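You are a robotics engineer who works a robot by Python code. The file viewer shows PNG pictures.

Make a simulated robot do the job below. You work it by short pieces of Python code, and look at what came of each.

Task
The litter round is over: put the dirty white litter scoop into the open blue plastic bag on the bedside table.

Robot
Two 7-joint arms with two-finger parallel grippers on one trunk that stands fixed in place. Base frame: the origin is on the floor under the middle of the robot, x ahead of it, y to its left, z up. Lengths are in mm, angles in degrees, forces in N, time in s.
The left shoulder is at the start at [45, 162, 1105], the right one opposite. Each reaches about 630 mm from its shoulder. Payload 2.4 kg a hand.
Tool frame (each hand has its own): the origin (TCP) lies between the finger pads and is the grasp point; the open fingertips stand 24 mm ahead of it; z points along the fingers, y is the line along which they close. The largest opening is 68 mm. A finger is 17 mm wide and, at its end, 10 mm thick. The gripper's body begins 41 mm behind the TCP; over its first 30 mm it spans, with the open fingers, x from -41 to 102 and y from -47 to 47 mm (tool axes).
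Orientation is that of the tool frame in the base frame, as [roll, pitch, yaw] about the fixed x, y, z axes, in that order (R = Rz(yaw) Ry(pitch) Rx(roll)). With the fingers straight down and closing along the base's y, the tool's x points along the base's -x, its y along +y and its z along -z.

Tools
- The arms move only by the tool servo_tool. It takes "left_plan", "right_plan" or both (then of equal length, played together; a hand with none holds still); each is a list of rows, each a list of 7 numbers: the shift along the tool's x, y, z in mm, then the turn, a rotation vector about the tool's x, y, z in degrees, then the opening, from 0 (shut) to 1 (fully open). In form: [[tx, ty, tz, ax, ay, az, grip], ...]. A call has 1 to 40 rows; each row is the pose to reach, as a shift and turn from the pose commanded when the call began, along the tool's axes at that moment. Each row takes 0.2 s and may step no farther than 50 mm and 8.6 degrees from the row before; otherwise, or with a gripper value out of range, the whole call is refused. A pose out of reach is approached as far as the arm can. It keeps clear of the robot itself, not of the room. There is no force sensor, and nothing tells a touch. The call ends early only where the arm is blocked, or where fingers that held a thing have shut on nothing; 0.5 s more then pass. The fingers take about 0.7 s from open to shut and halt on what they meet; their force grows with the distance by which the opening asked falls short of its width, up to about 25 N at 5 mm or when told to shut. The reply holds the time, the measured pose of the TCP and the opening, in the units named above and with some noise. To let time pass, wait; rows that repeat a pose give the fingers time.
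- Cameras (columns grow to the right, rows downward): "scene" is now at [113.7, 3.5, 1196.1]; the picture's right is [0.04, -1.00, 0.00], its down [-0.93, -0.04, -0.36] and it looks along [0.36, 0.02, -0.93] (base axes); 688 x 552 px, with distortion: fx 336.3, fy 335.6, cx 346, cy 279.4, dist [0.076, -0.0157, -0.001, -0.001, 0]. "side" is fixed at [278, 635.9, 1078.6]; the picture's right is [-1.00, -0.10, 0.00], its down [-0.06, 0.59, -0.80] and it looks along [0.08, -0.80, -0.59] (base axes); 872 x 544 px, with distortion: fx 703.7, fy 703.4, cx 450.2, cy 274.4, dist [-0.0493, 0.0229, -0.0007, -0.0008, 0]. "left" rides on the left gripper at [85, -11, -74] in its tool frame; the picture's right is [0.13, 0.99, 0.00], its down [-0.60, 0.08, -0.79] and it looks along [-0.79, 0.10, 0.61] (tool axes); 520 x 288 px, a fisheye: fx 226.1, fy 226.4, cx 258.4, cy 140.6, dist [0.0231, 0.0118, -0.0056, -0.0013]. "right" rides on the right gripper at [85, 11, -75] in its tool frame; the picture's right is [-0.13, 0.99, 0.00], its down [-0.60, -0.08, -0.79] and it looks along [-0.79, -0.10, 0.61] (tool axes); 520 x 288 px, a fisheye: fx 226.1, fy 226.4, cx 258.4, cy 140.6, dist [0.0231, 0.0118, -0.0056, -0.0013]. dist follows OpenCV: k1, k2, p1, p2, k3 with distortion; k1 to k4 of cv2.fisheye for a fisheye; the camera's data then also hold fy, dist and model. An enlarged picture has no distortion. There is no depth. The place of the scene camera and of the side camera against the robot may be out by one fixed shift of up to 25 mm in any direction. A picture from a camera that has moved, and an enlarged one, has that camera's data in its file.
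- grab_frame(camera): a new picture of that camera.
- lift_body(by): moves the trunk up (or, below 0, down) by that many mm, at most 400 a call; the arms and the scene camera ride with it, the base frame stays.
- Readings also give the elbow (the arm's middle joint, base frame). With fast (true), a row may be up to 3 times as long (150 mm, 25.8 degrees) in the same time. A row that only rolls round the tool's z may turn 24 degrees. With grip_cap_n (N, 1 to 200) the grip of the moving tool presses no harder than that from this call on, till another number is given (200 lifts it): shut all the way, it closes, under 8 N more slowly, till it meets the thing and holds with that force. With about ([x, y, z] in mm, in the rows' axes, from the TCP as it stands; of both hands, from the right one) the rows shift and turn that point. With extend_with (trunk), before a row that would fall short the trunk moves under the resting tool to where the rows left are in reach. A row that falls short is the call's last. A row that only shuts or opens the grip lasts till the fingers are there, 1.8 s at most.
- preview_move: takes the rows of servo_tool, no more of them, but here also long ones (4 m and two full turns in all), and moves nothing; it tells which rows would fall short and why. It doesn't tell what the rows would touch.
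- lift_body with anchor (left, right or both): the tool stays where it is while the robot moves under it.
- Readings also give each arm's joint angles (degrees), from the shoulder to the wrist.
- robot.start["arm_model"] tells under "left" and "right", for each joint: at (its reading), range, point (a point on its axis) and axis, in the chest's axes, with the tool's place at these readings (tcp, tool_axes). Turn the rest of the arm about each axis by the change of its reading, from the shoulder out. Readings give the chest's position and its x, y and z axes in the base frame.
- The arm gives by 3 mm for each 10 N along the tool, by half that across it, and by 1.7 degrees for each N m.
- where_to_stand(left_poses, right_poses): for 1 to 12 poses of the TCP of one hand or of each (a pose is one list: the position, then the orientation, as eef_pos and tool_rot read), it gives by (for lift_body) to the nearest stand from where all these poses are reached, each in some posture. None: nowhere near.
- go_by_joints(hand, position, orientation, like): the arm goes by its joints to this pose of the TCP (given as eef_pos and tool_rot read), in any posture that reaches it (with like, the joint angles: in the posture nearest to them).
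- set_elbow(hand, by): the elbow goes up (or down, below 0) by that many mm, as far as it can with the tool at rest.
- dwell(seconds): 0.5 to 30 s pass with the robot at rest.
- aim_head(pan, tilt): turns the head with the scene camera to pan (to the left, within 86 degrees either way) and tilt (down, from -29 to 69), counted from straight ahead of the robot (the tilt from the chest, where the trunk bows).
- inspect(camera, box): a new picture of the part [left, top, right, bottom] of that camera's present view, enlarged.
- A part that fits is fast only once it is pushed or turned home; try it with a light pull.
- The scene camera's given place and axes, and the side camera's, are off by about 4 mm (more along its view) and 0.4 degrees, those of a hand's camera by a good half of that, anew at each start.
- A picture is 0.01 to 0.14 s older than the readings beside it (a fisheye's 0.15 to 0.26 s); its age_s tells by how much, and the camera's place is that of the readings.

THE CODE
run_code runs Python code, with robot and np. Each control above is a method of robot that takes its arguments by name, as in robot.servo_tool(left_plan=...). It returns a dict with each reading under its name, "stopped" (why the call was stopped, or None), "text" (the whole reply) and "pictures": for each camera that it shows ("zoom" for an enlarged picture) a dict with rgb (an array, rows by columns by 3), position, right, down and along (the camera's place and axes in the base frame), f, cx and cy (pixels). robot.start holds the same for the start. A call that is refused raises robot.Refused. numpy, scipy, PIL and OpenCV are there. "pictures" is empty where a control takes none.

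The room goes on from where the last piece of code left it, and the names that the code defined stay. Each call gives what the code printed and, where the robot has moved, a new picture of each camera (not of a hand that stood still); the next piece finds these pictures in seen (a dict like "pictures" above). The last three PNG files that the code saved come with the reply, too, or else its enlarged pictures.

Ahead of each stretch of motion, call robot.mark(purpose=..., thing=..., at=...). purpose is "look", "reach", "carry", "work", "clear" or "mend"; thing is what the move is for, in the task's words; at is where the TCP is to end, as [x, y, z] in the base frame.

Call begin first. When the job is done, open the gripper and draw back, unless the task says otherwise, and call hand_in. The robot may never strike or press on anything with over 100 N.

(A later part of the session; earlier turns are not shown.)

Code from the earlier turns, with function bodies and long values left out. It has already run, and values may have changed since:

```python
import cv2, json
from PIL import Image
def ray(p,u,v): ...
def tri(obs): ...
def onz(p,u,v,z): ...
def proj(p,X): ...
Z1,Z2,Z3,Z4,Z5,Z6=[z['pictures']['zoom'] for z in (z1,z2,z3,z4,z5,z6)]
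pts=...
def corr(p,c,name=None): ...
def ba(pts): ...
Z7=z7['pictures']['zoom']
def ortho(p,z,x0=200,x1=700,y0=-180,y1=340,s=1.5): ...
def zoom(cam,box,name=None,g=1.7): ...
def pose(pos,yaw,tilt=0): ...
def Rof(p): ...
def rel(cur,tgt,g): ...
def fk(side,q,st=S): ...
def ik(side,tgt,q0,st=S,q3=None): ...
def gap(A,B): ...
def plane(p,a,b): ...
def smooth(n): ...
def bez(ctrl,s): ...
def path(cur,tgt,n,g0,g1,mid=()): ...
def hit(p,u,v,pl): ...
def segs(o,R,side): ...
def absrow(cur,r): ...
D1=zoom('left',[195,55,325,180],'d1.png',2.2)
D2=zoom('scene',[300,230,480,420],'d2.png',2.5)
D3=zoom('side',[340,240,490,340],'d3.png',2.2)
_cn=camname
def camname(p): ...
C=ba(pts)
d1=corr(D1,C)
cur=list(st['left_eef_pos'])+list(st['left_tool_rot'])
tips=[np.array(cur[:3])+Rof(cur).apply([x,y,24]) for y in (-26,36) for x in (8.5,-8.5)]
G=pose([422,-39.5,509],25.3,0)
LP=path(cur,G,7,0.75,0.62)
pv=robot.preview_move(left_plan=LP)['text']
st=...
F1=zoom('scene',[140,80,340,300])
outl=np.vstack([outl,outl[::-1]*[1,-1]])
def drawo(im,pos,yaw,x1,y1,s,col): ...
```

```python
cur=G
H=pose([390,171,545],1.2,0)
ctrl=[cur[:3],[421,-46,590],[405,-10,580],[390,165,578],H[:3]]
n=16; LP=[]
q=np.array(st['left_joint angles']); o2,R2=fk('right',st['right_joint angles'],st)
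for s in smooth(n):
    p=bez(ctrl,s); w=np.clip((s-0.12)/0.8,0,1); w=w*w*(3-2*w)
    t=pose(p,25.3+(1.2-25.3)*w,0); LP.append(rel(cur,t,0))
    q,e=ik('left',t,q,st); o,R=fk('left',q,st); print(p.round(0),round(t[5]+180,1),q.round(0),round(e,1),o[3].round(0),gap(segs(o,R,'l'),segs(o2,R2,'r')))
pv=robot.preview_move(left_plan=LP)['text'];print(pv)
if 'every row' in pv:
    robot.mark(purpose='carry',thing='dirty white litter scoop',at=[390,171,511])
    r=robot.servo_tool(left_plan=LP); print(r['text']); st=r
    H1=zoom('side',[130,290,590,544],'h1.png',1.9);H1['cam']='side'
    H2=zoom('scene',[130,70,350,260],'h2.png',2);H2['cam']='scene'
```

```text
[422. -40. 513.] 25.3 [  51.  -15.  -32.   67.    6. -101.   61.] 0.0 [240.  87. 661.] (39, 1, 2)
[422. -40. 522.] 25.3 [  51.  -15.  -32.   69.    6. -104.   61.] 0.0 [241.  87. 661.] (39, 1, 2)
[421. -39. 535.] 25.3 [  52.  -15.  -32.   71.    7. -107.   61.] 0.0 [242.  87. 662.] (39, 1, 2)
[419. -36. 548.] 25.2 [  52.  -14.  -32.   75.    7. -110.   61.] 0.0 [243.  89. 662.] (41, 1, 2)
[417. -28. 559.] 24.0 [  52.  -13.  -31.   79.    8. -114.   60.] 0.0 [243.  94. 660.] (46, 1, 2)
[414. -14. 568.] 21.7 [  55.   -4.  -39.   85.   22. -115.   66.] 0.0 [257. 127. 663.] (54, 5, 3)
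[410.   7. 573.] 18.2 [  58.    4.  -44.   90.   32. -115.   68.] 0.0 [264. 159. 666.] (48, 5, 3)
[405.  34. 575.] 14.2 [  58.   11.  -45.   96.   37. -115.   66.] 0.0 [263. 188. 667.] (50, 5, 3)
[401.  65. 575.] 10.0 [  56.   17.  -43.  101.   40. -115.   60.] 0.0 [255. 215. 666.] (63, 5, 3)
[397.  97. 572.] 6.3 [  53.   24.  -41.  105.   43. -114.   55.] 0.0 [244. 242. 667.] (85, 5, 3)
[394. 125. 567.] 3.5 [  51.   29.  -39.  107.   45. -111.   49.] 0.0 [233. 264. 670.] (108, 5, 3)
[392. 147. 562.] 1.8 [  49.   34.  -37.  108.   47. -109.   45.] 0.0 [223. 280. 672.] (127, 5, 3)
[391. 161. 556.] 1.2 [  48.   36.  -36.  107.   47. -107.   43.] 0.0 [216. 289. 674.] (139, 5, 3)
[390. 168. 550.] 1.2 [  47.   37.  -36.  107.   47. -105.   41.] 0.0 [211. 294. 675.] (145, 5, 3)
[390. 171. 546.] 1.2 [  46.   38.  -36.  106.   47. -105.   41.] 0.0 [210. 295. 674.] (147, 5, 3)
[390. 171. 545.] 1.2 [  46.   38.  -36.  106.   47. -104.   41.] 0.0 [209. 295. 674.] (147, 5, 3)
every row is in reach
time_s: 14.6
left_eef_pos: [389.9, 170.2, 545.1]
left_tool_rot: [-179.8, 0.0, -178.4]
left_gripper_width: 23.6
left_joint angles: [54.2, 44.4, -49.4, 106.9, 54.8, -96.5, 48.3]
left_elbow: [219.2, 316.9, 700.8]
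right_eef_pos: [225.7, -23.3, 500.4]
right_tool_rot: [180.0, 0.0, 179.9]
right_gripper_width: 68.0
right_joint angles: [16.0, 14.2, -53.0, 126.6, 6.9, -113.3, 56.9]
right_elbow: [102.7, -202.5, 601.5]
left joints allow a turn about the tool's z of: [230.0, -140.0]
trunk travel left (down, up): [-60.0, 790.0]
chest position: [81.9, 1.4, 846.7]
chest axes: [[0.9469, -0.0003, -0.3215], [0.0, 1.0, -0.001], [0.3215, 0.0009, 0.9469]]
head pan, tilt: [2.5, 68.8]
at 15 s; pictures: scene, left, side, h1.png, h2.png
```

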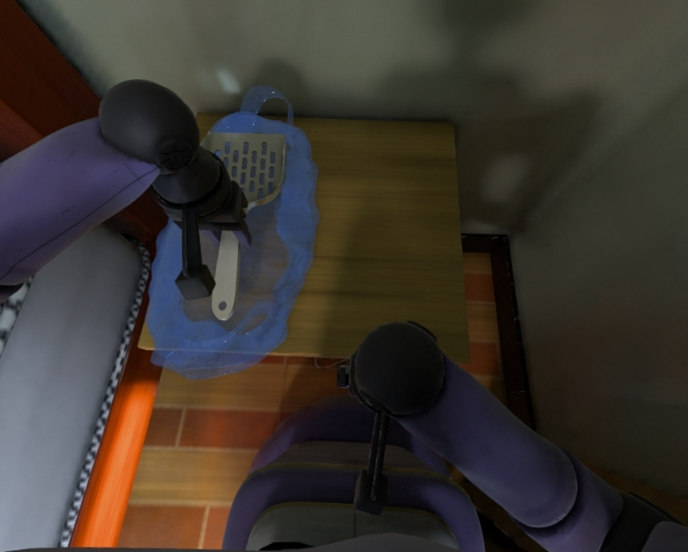

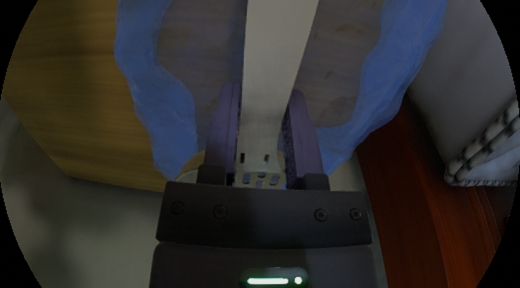

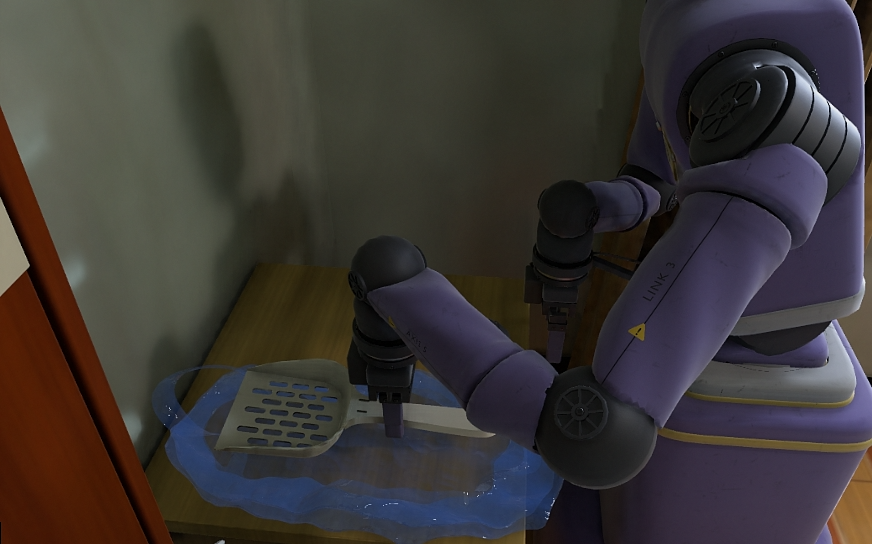

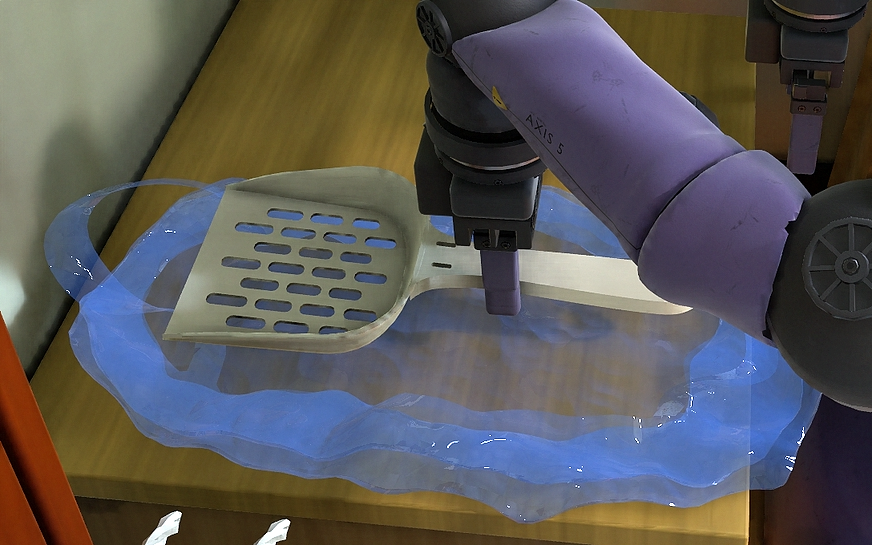

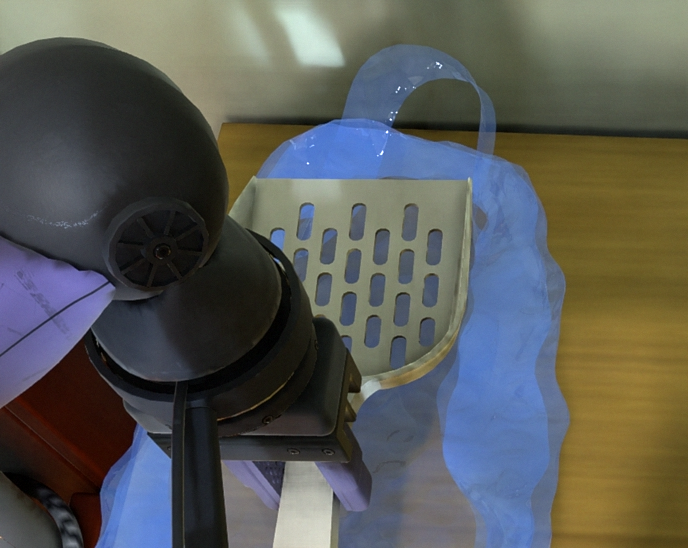

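```python
h1=corr(H1,C);h2=corr(H2,C)
print('lipR',tri([(h1,226,186),(h2,470,178)]),'lipL',tri([(h1,162,338),(h2,255,177)]))
H3=zoom('scene',[140,240,320,385],'h3.png',2);H3['cam']='scene'
L=dict(seen['left']);L['cam']='left'; Sc=dict(seen['scene']);Sc['cam']='scene'
print('hole',onz(corr(Sc,C),222.5,306,528),'end',onz(corr(Sc,C),222,321,522))
ims=[]
for p in (Sc,H3,L):
    im=ortho(corr(p,C),490,x0=210,x1=680,y0=50,y1=300,s=1.6)
    drawo(im,np.array([390,170.2]),1.6,680,300,1.6,(255,255,255)); ims.append(im)
Image.fromarray(np.hstack(ims)).save('p.png')
```

```text
lipR (array([561.5, 119.6, 530.4]), [0.2, 0.2]) lipL (array([559.5, 228.3, 528.3]), [0.6, 0.6])
hole [300.3 167.6 528. ] end [283.3 167.3 522. ]
at 15 s; pictures: h3.png, p.png
```

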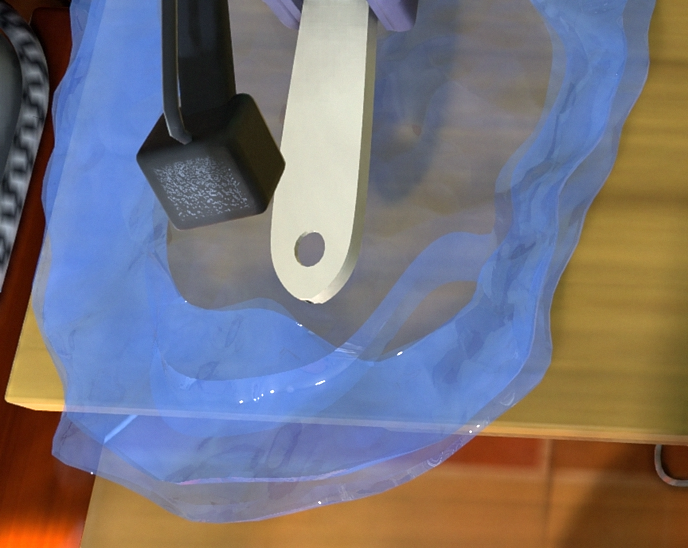

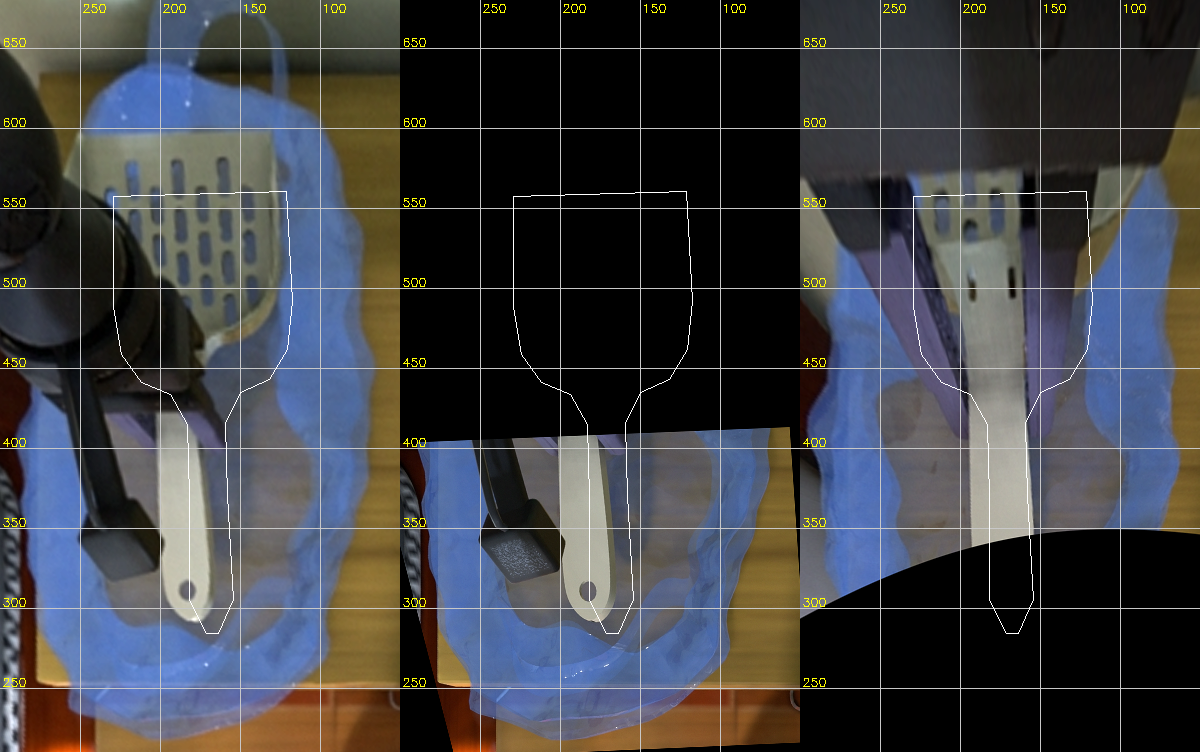

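```python
cur=H
PL=pose([391,171.5,511],0.9,0)
robot.mark(purpose='carry',thing='dirty white litter scoop',at=PL[:3])
r=robot.servo_tool(left_plan=path(cur,PL,7,0,0)); print(r['text']); st=r
J1=zoom('side',[140,340,440,530],'j1.png',1.9);J1['cam']='side'
J2=zoom('scene',[150,80,340,250],'j2.png',2);J2['cam']='scene'
J3=zoom('scene',[140,240,320,385],'j3.png',2);J3['cam']='scene'
```

```text
time_s: 16.5
left_eef_pos: [390.8, 170.7, 509.0]
left_tool_rot: [-179.8, 0.0, -178.8]
left_gripper_width: 23.6
left_joint angles: [51.4, 42.7, -51.4, 101.2, 51.2, -90.5, 45.1]
left_elbow: [214.9, 310.5, 692.2]
right_eef_pos: [225.7, -23.2, 500.4]
right_tool_rot: [180.0, 0.0, 179.9]
right_gripper_width: 68.0
right_joint angles: [16.0, 14.2, -53.0, 126.6, 6.9, -113.3, 56.9]
right_elbow: [102.7, -202.5, 601.5]
left joints allow a turn about the tool's z of: [230.0, -190.0]
trunk travel left (down, up): [-60.0, 790.0]
chest position: [81.8, 1.4, 846.8]
chest axes: [[0.9469, -0.0003, -0.3214], [0.0, 1.0, -0.001], [0.3214, 0.0009, 0.9469]]
head pan, tilt: [2.5, 68.8]
at 17 s; pictures: scene, left, side, j1.png, j2.png, j3.png
```

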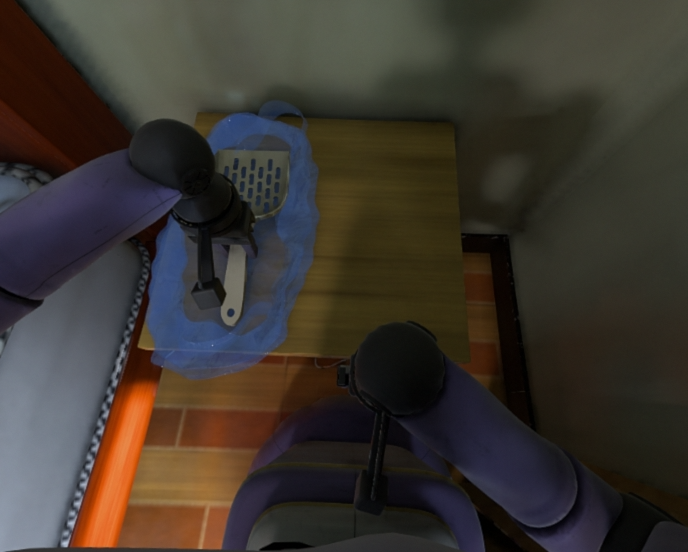

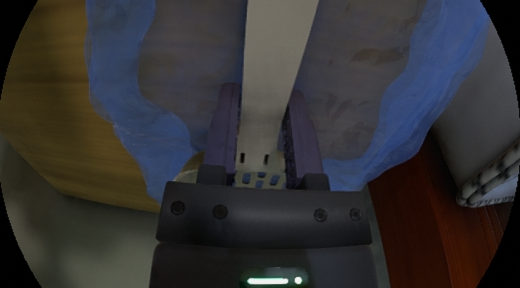

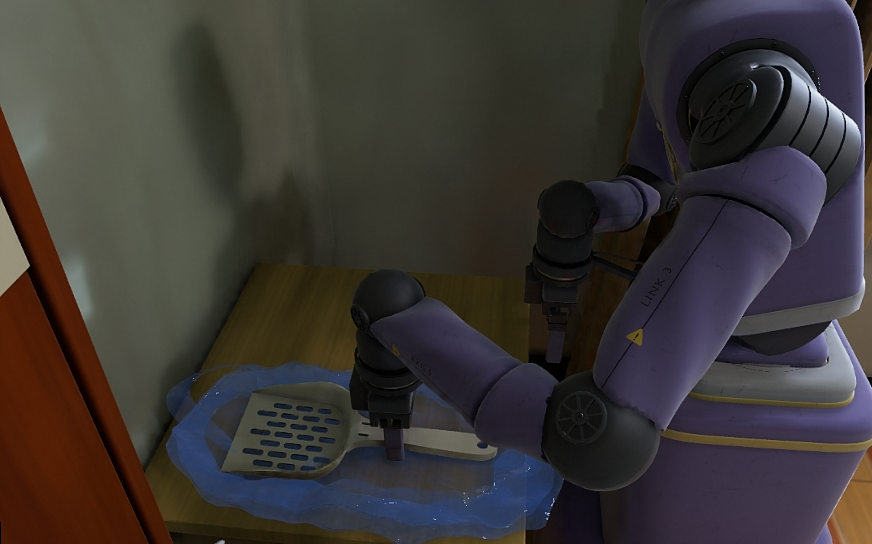

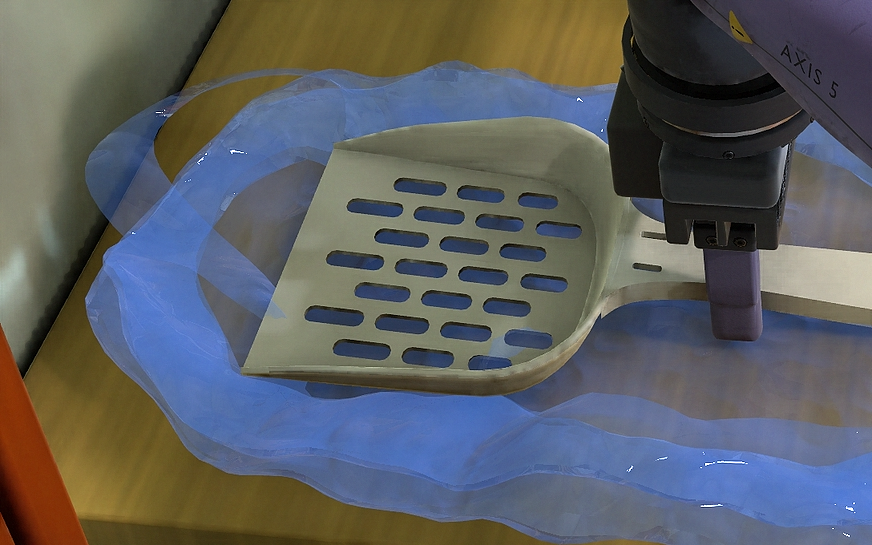

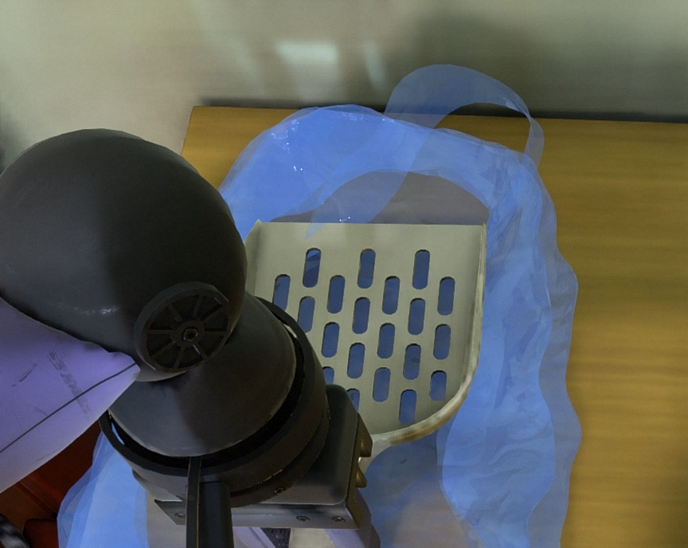

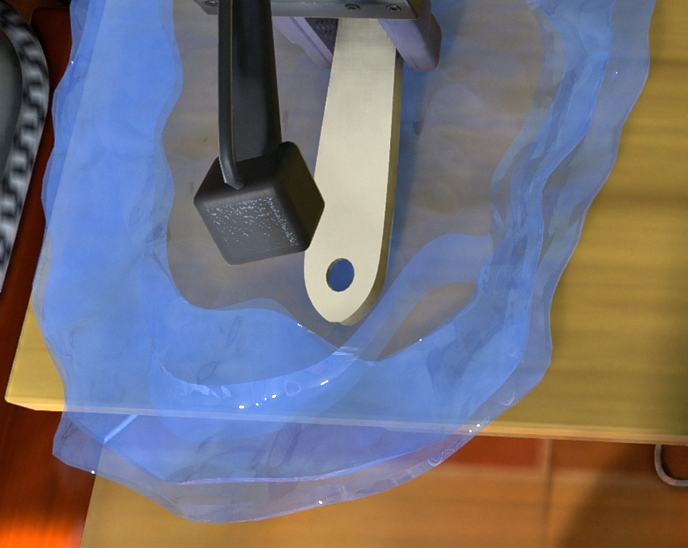

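```python
cur=PL
UP=pose([385,165,620],0.9,8)
LP=[[0,0,0,0,0,0,0.72]]+path(cur,UP,9,0.72,1.0,mid=[[391,171.5,580]])
pv=robot.preview_move(left_plan=LP)['text'];print(pv)
if 'every row' in pv:
    robot.mark(purpose='clear',thing='dirty white litter scoop',at=UP[:3])
    r=robot.servo_tool(left_plan=LP); print(r['text']); st=r
    K1=zoom('side',[130,290,590,544],'k1.png',1.9);K1['cam']='side'
    K2=zoom('scene',[120,85,350,390],'k2.png',2);K2['cam']='scene'
    K3=zoom('left',[130,0,400,190],'k3.png',2);K3['cam']='left'
```

```text
every row is in reach
time_s: 19.4
left_eef_pos: [385.1, 164.5, 619.2]
left_tool_rot: [-179.9, 8.2, -178.9]
left_gripper_width: 65.6
left_joint angles: [60.9, 49.4, -46.7, 123.0, 59.4, -103.4, 57.5]
left_elbow: [224.8, 333.1, 728.0]
right_eef_pos: [225.6, -23.3, 500.3]
right_tool_rot: [179.9, -0.1, 179.9]
right_gripper_width: 68.0
right_joint angles: [16.0, 14.2, -53.0, 126.7, 6.9, -113.4, 56.9]
right_elbow: [104.4, -200.9, 599.7]
left joints allow a turn about the tool's z of: [240.0, -120.0]
trunk travel left (down, up): [-60.0, 790.0]
chest position: [81.9, 1.5, 846.4]
chest axes: [[0.9468, -0.0003, -0.3218], [0.0, 1.0, -0.001], [0.3218, 0.001, 0.9468]]
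head pan, tilt: [2.5, 68.8]
at 19 s; pictures: scene, left, side, k1.png, k2.png, k3.png
```

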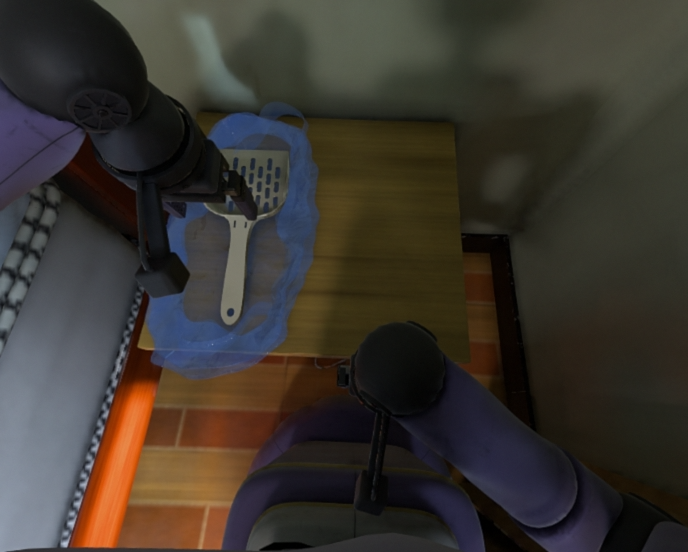

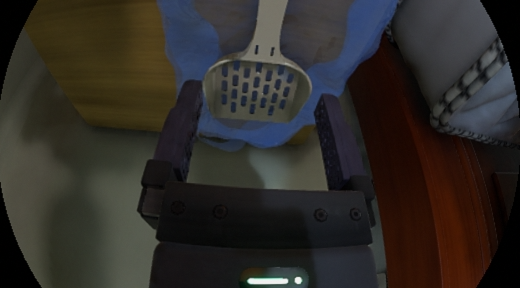

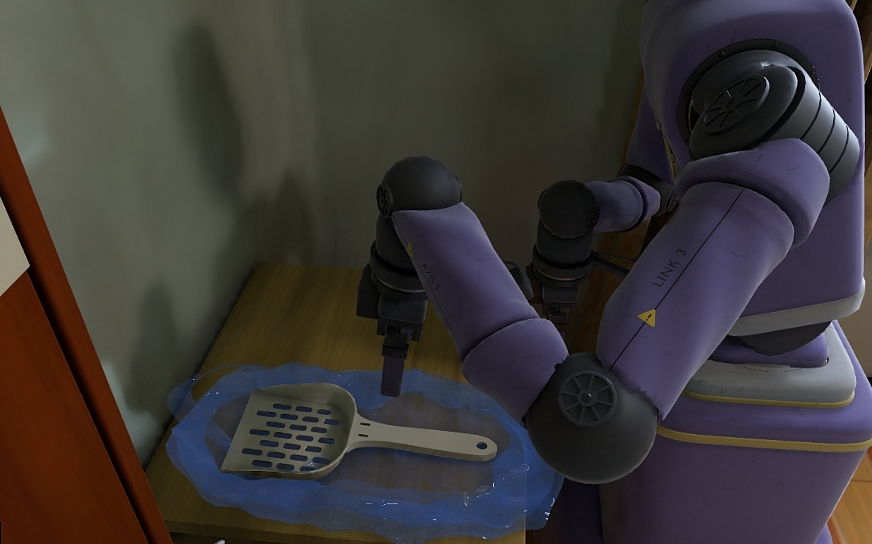

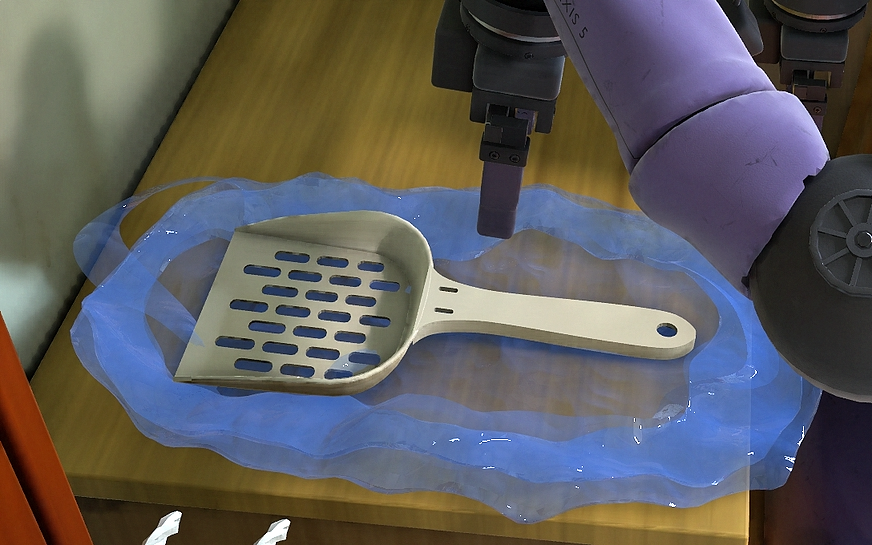

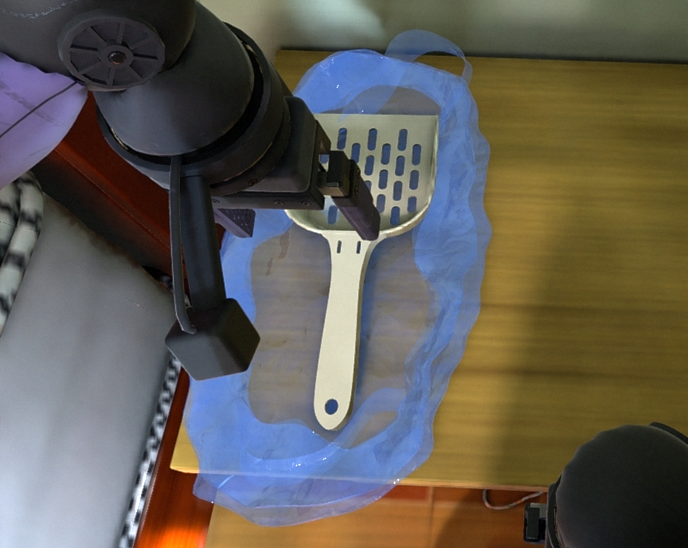

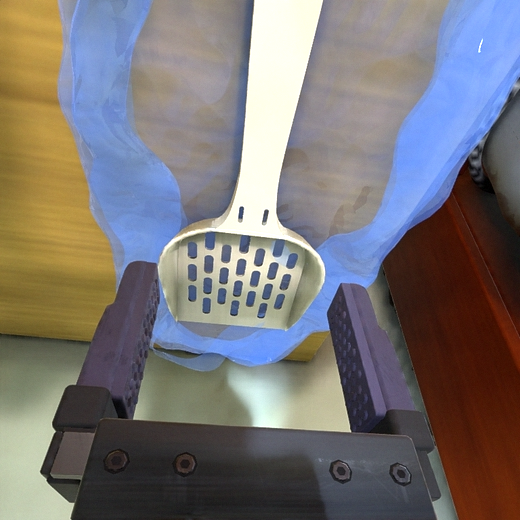

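```python
k1,k2,k3=[corr(p,C) for p in (K1,K2,K3)]
print('hole',tri([(k1,666.5,330),(k2,331,406.5)]))
print('slotR',tri([(k1,448.5,290),(k2,359,247),(k3,241,214)]))
print('slotL',tri([(k1,444,310.5),(k2,339,247),(k3,265.5,216.5)]))
print('lipR',tri([(k1,234,231),(k2,438,115)]),'lipL',tri([(k1,173,379),(k3,287,330)]))
```

```text
hole (array([301.5, 169.6, 493.4]), [0.0, 0.0])
slotR (array([424.1, 163.3, 506.4]), [0.7, 0.5, 0.8])
slotL (array([423.4, 178.4, 506.6]), [0.4, 0.6, 0.8])
lipR (array([563.5, 119.4, 492.7]), [0.2, 0.2]) lipL (array([560. , 228.4, 494.3]), [0.0, 0.0])
at 19 s; pictures: none, as the robot has not moved
```

Request:
hand_in()

```text
Handed in.
```

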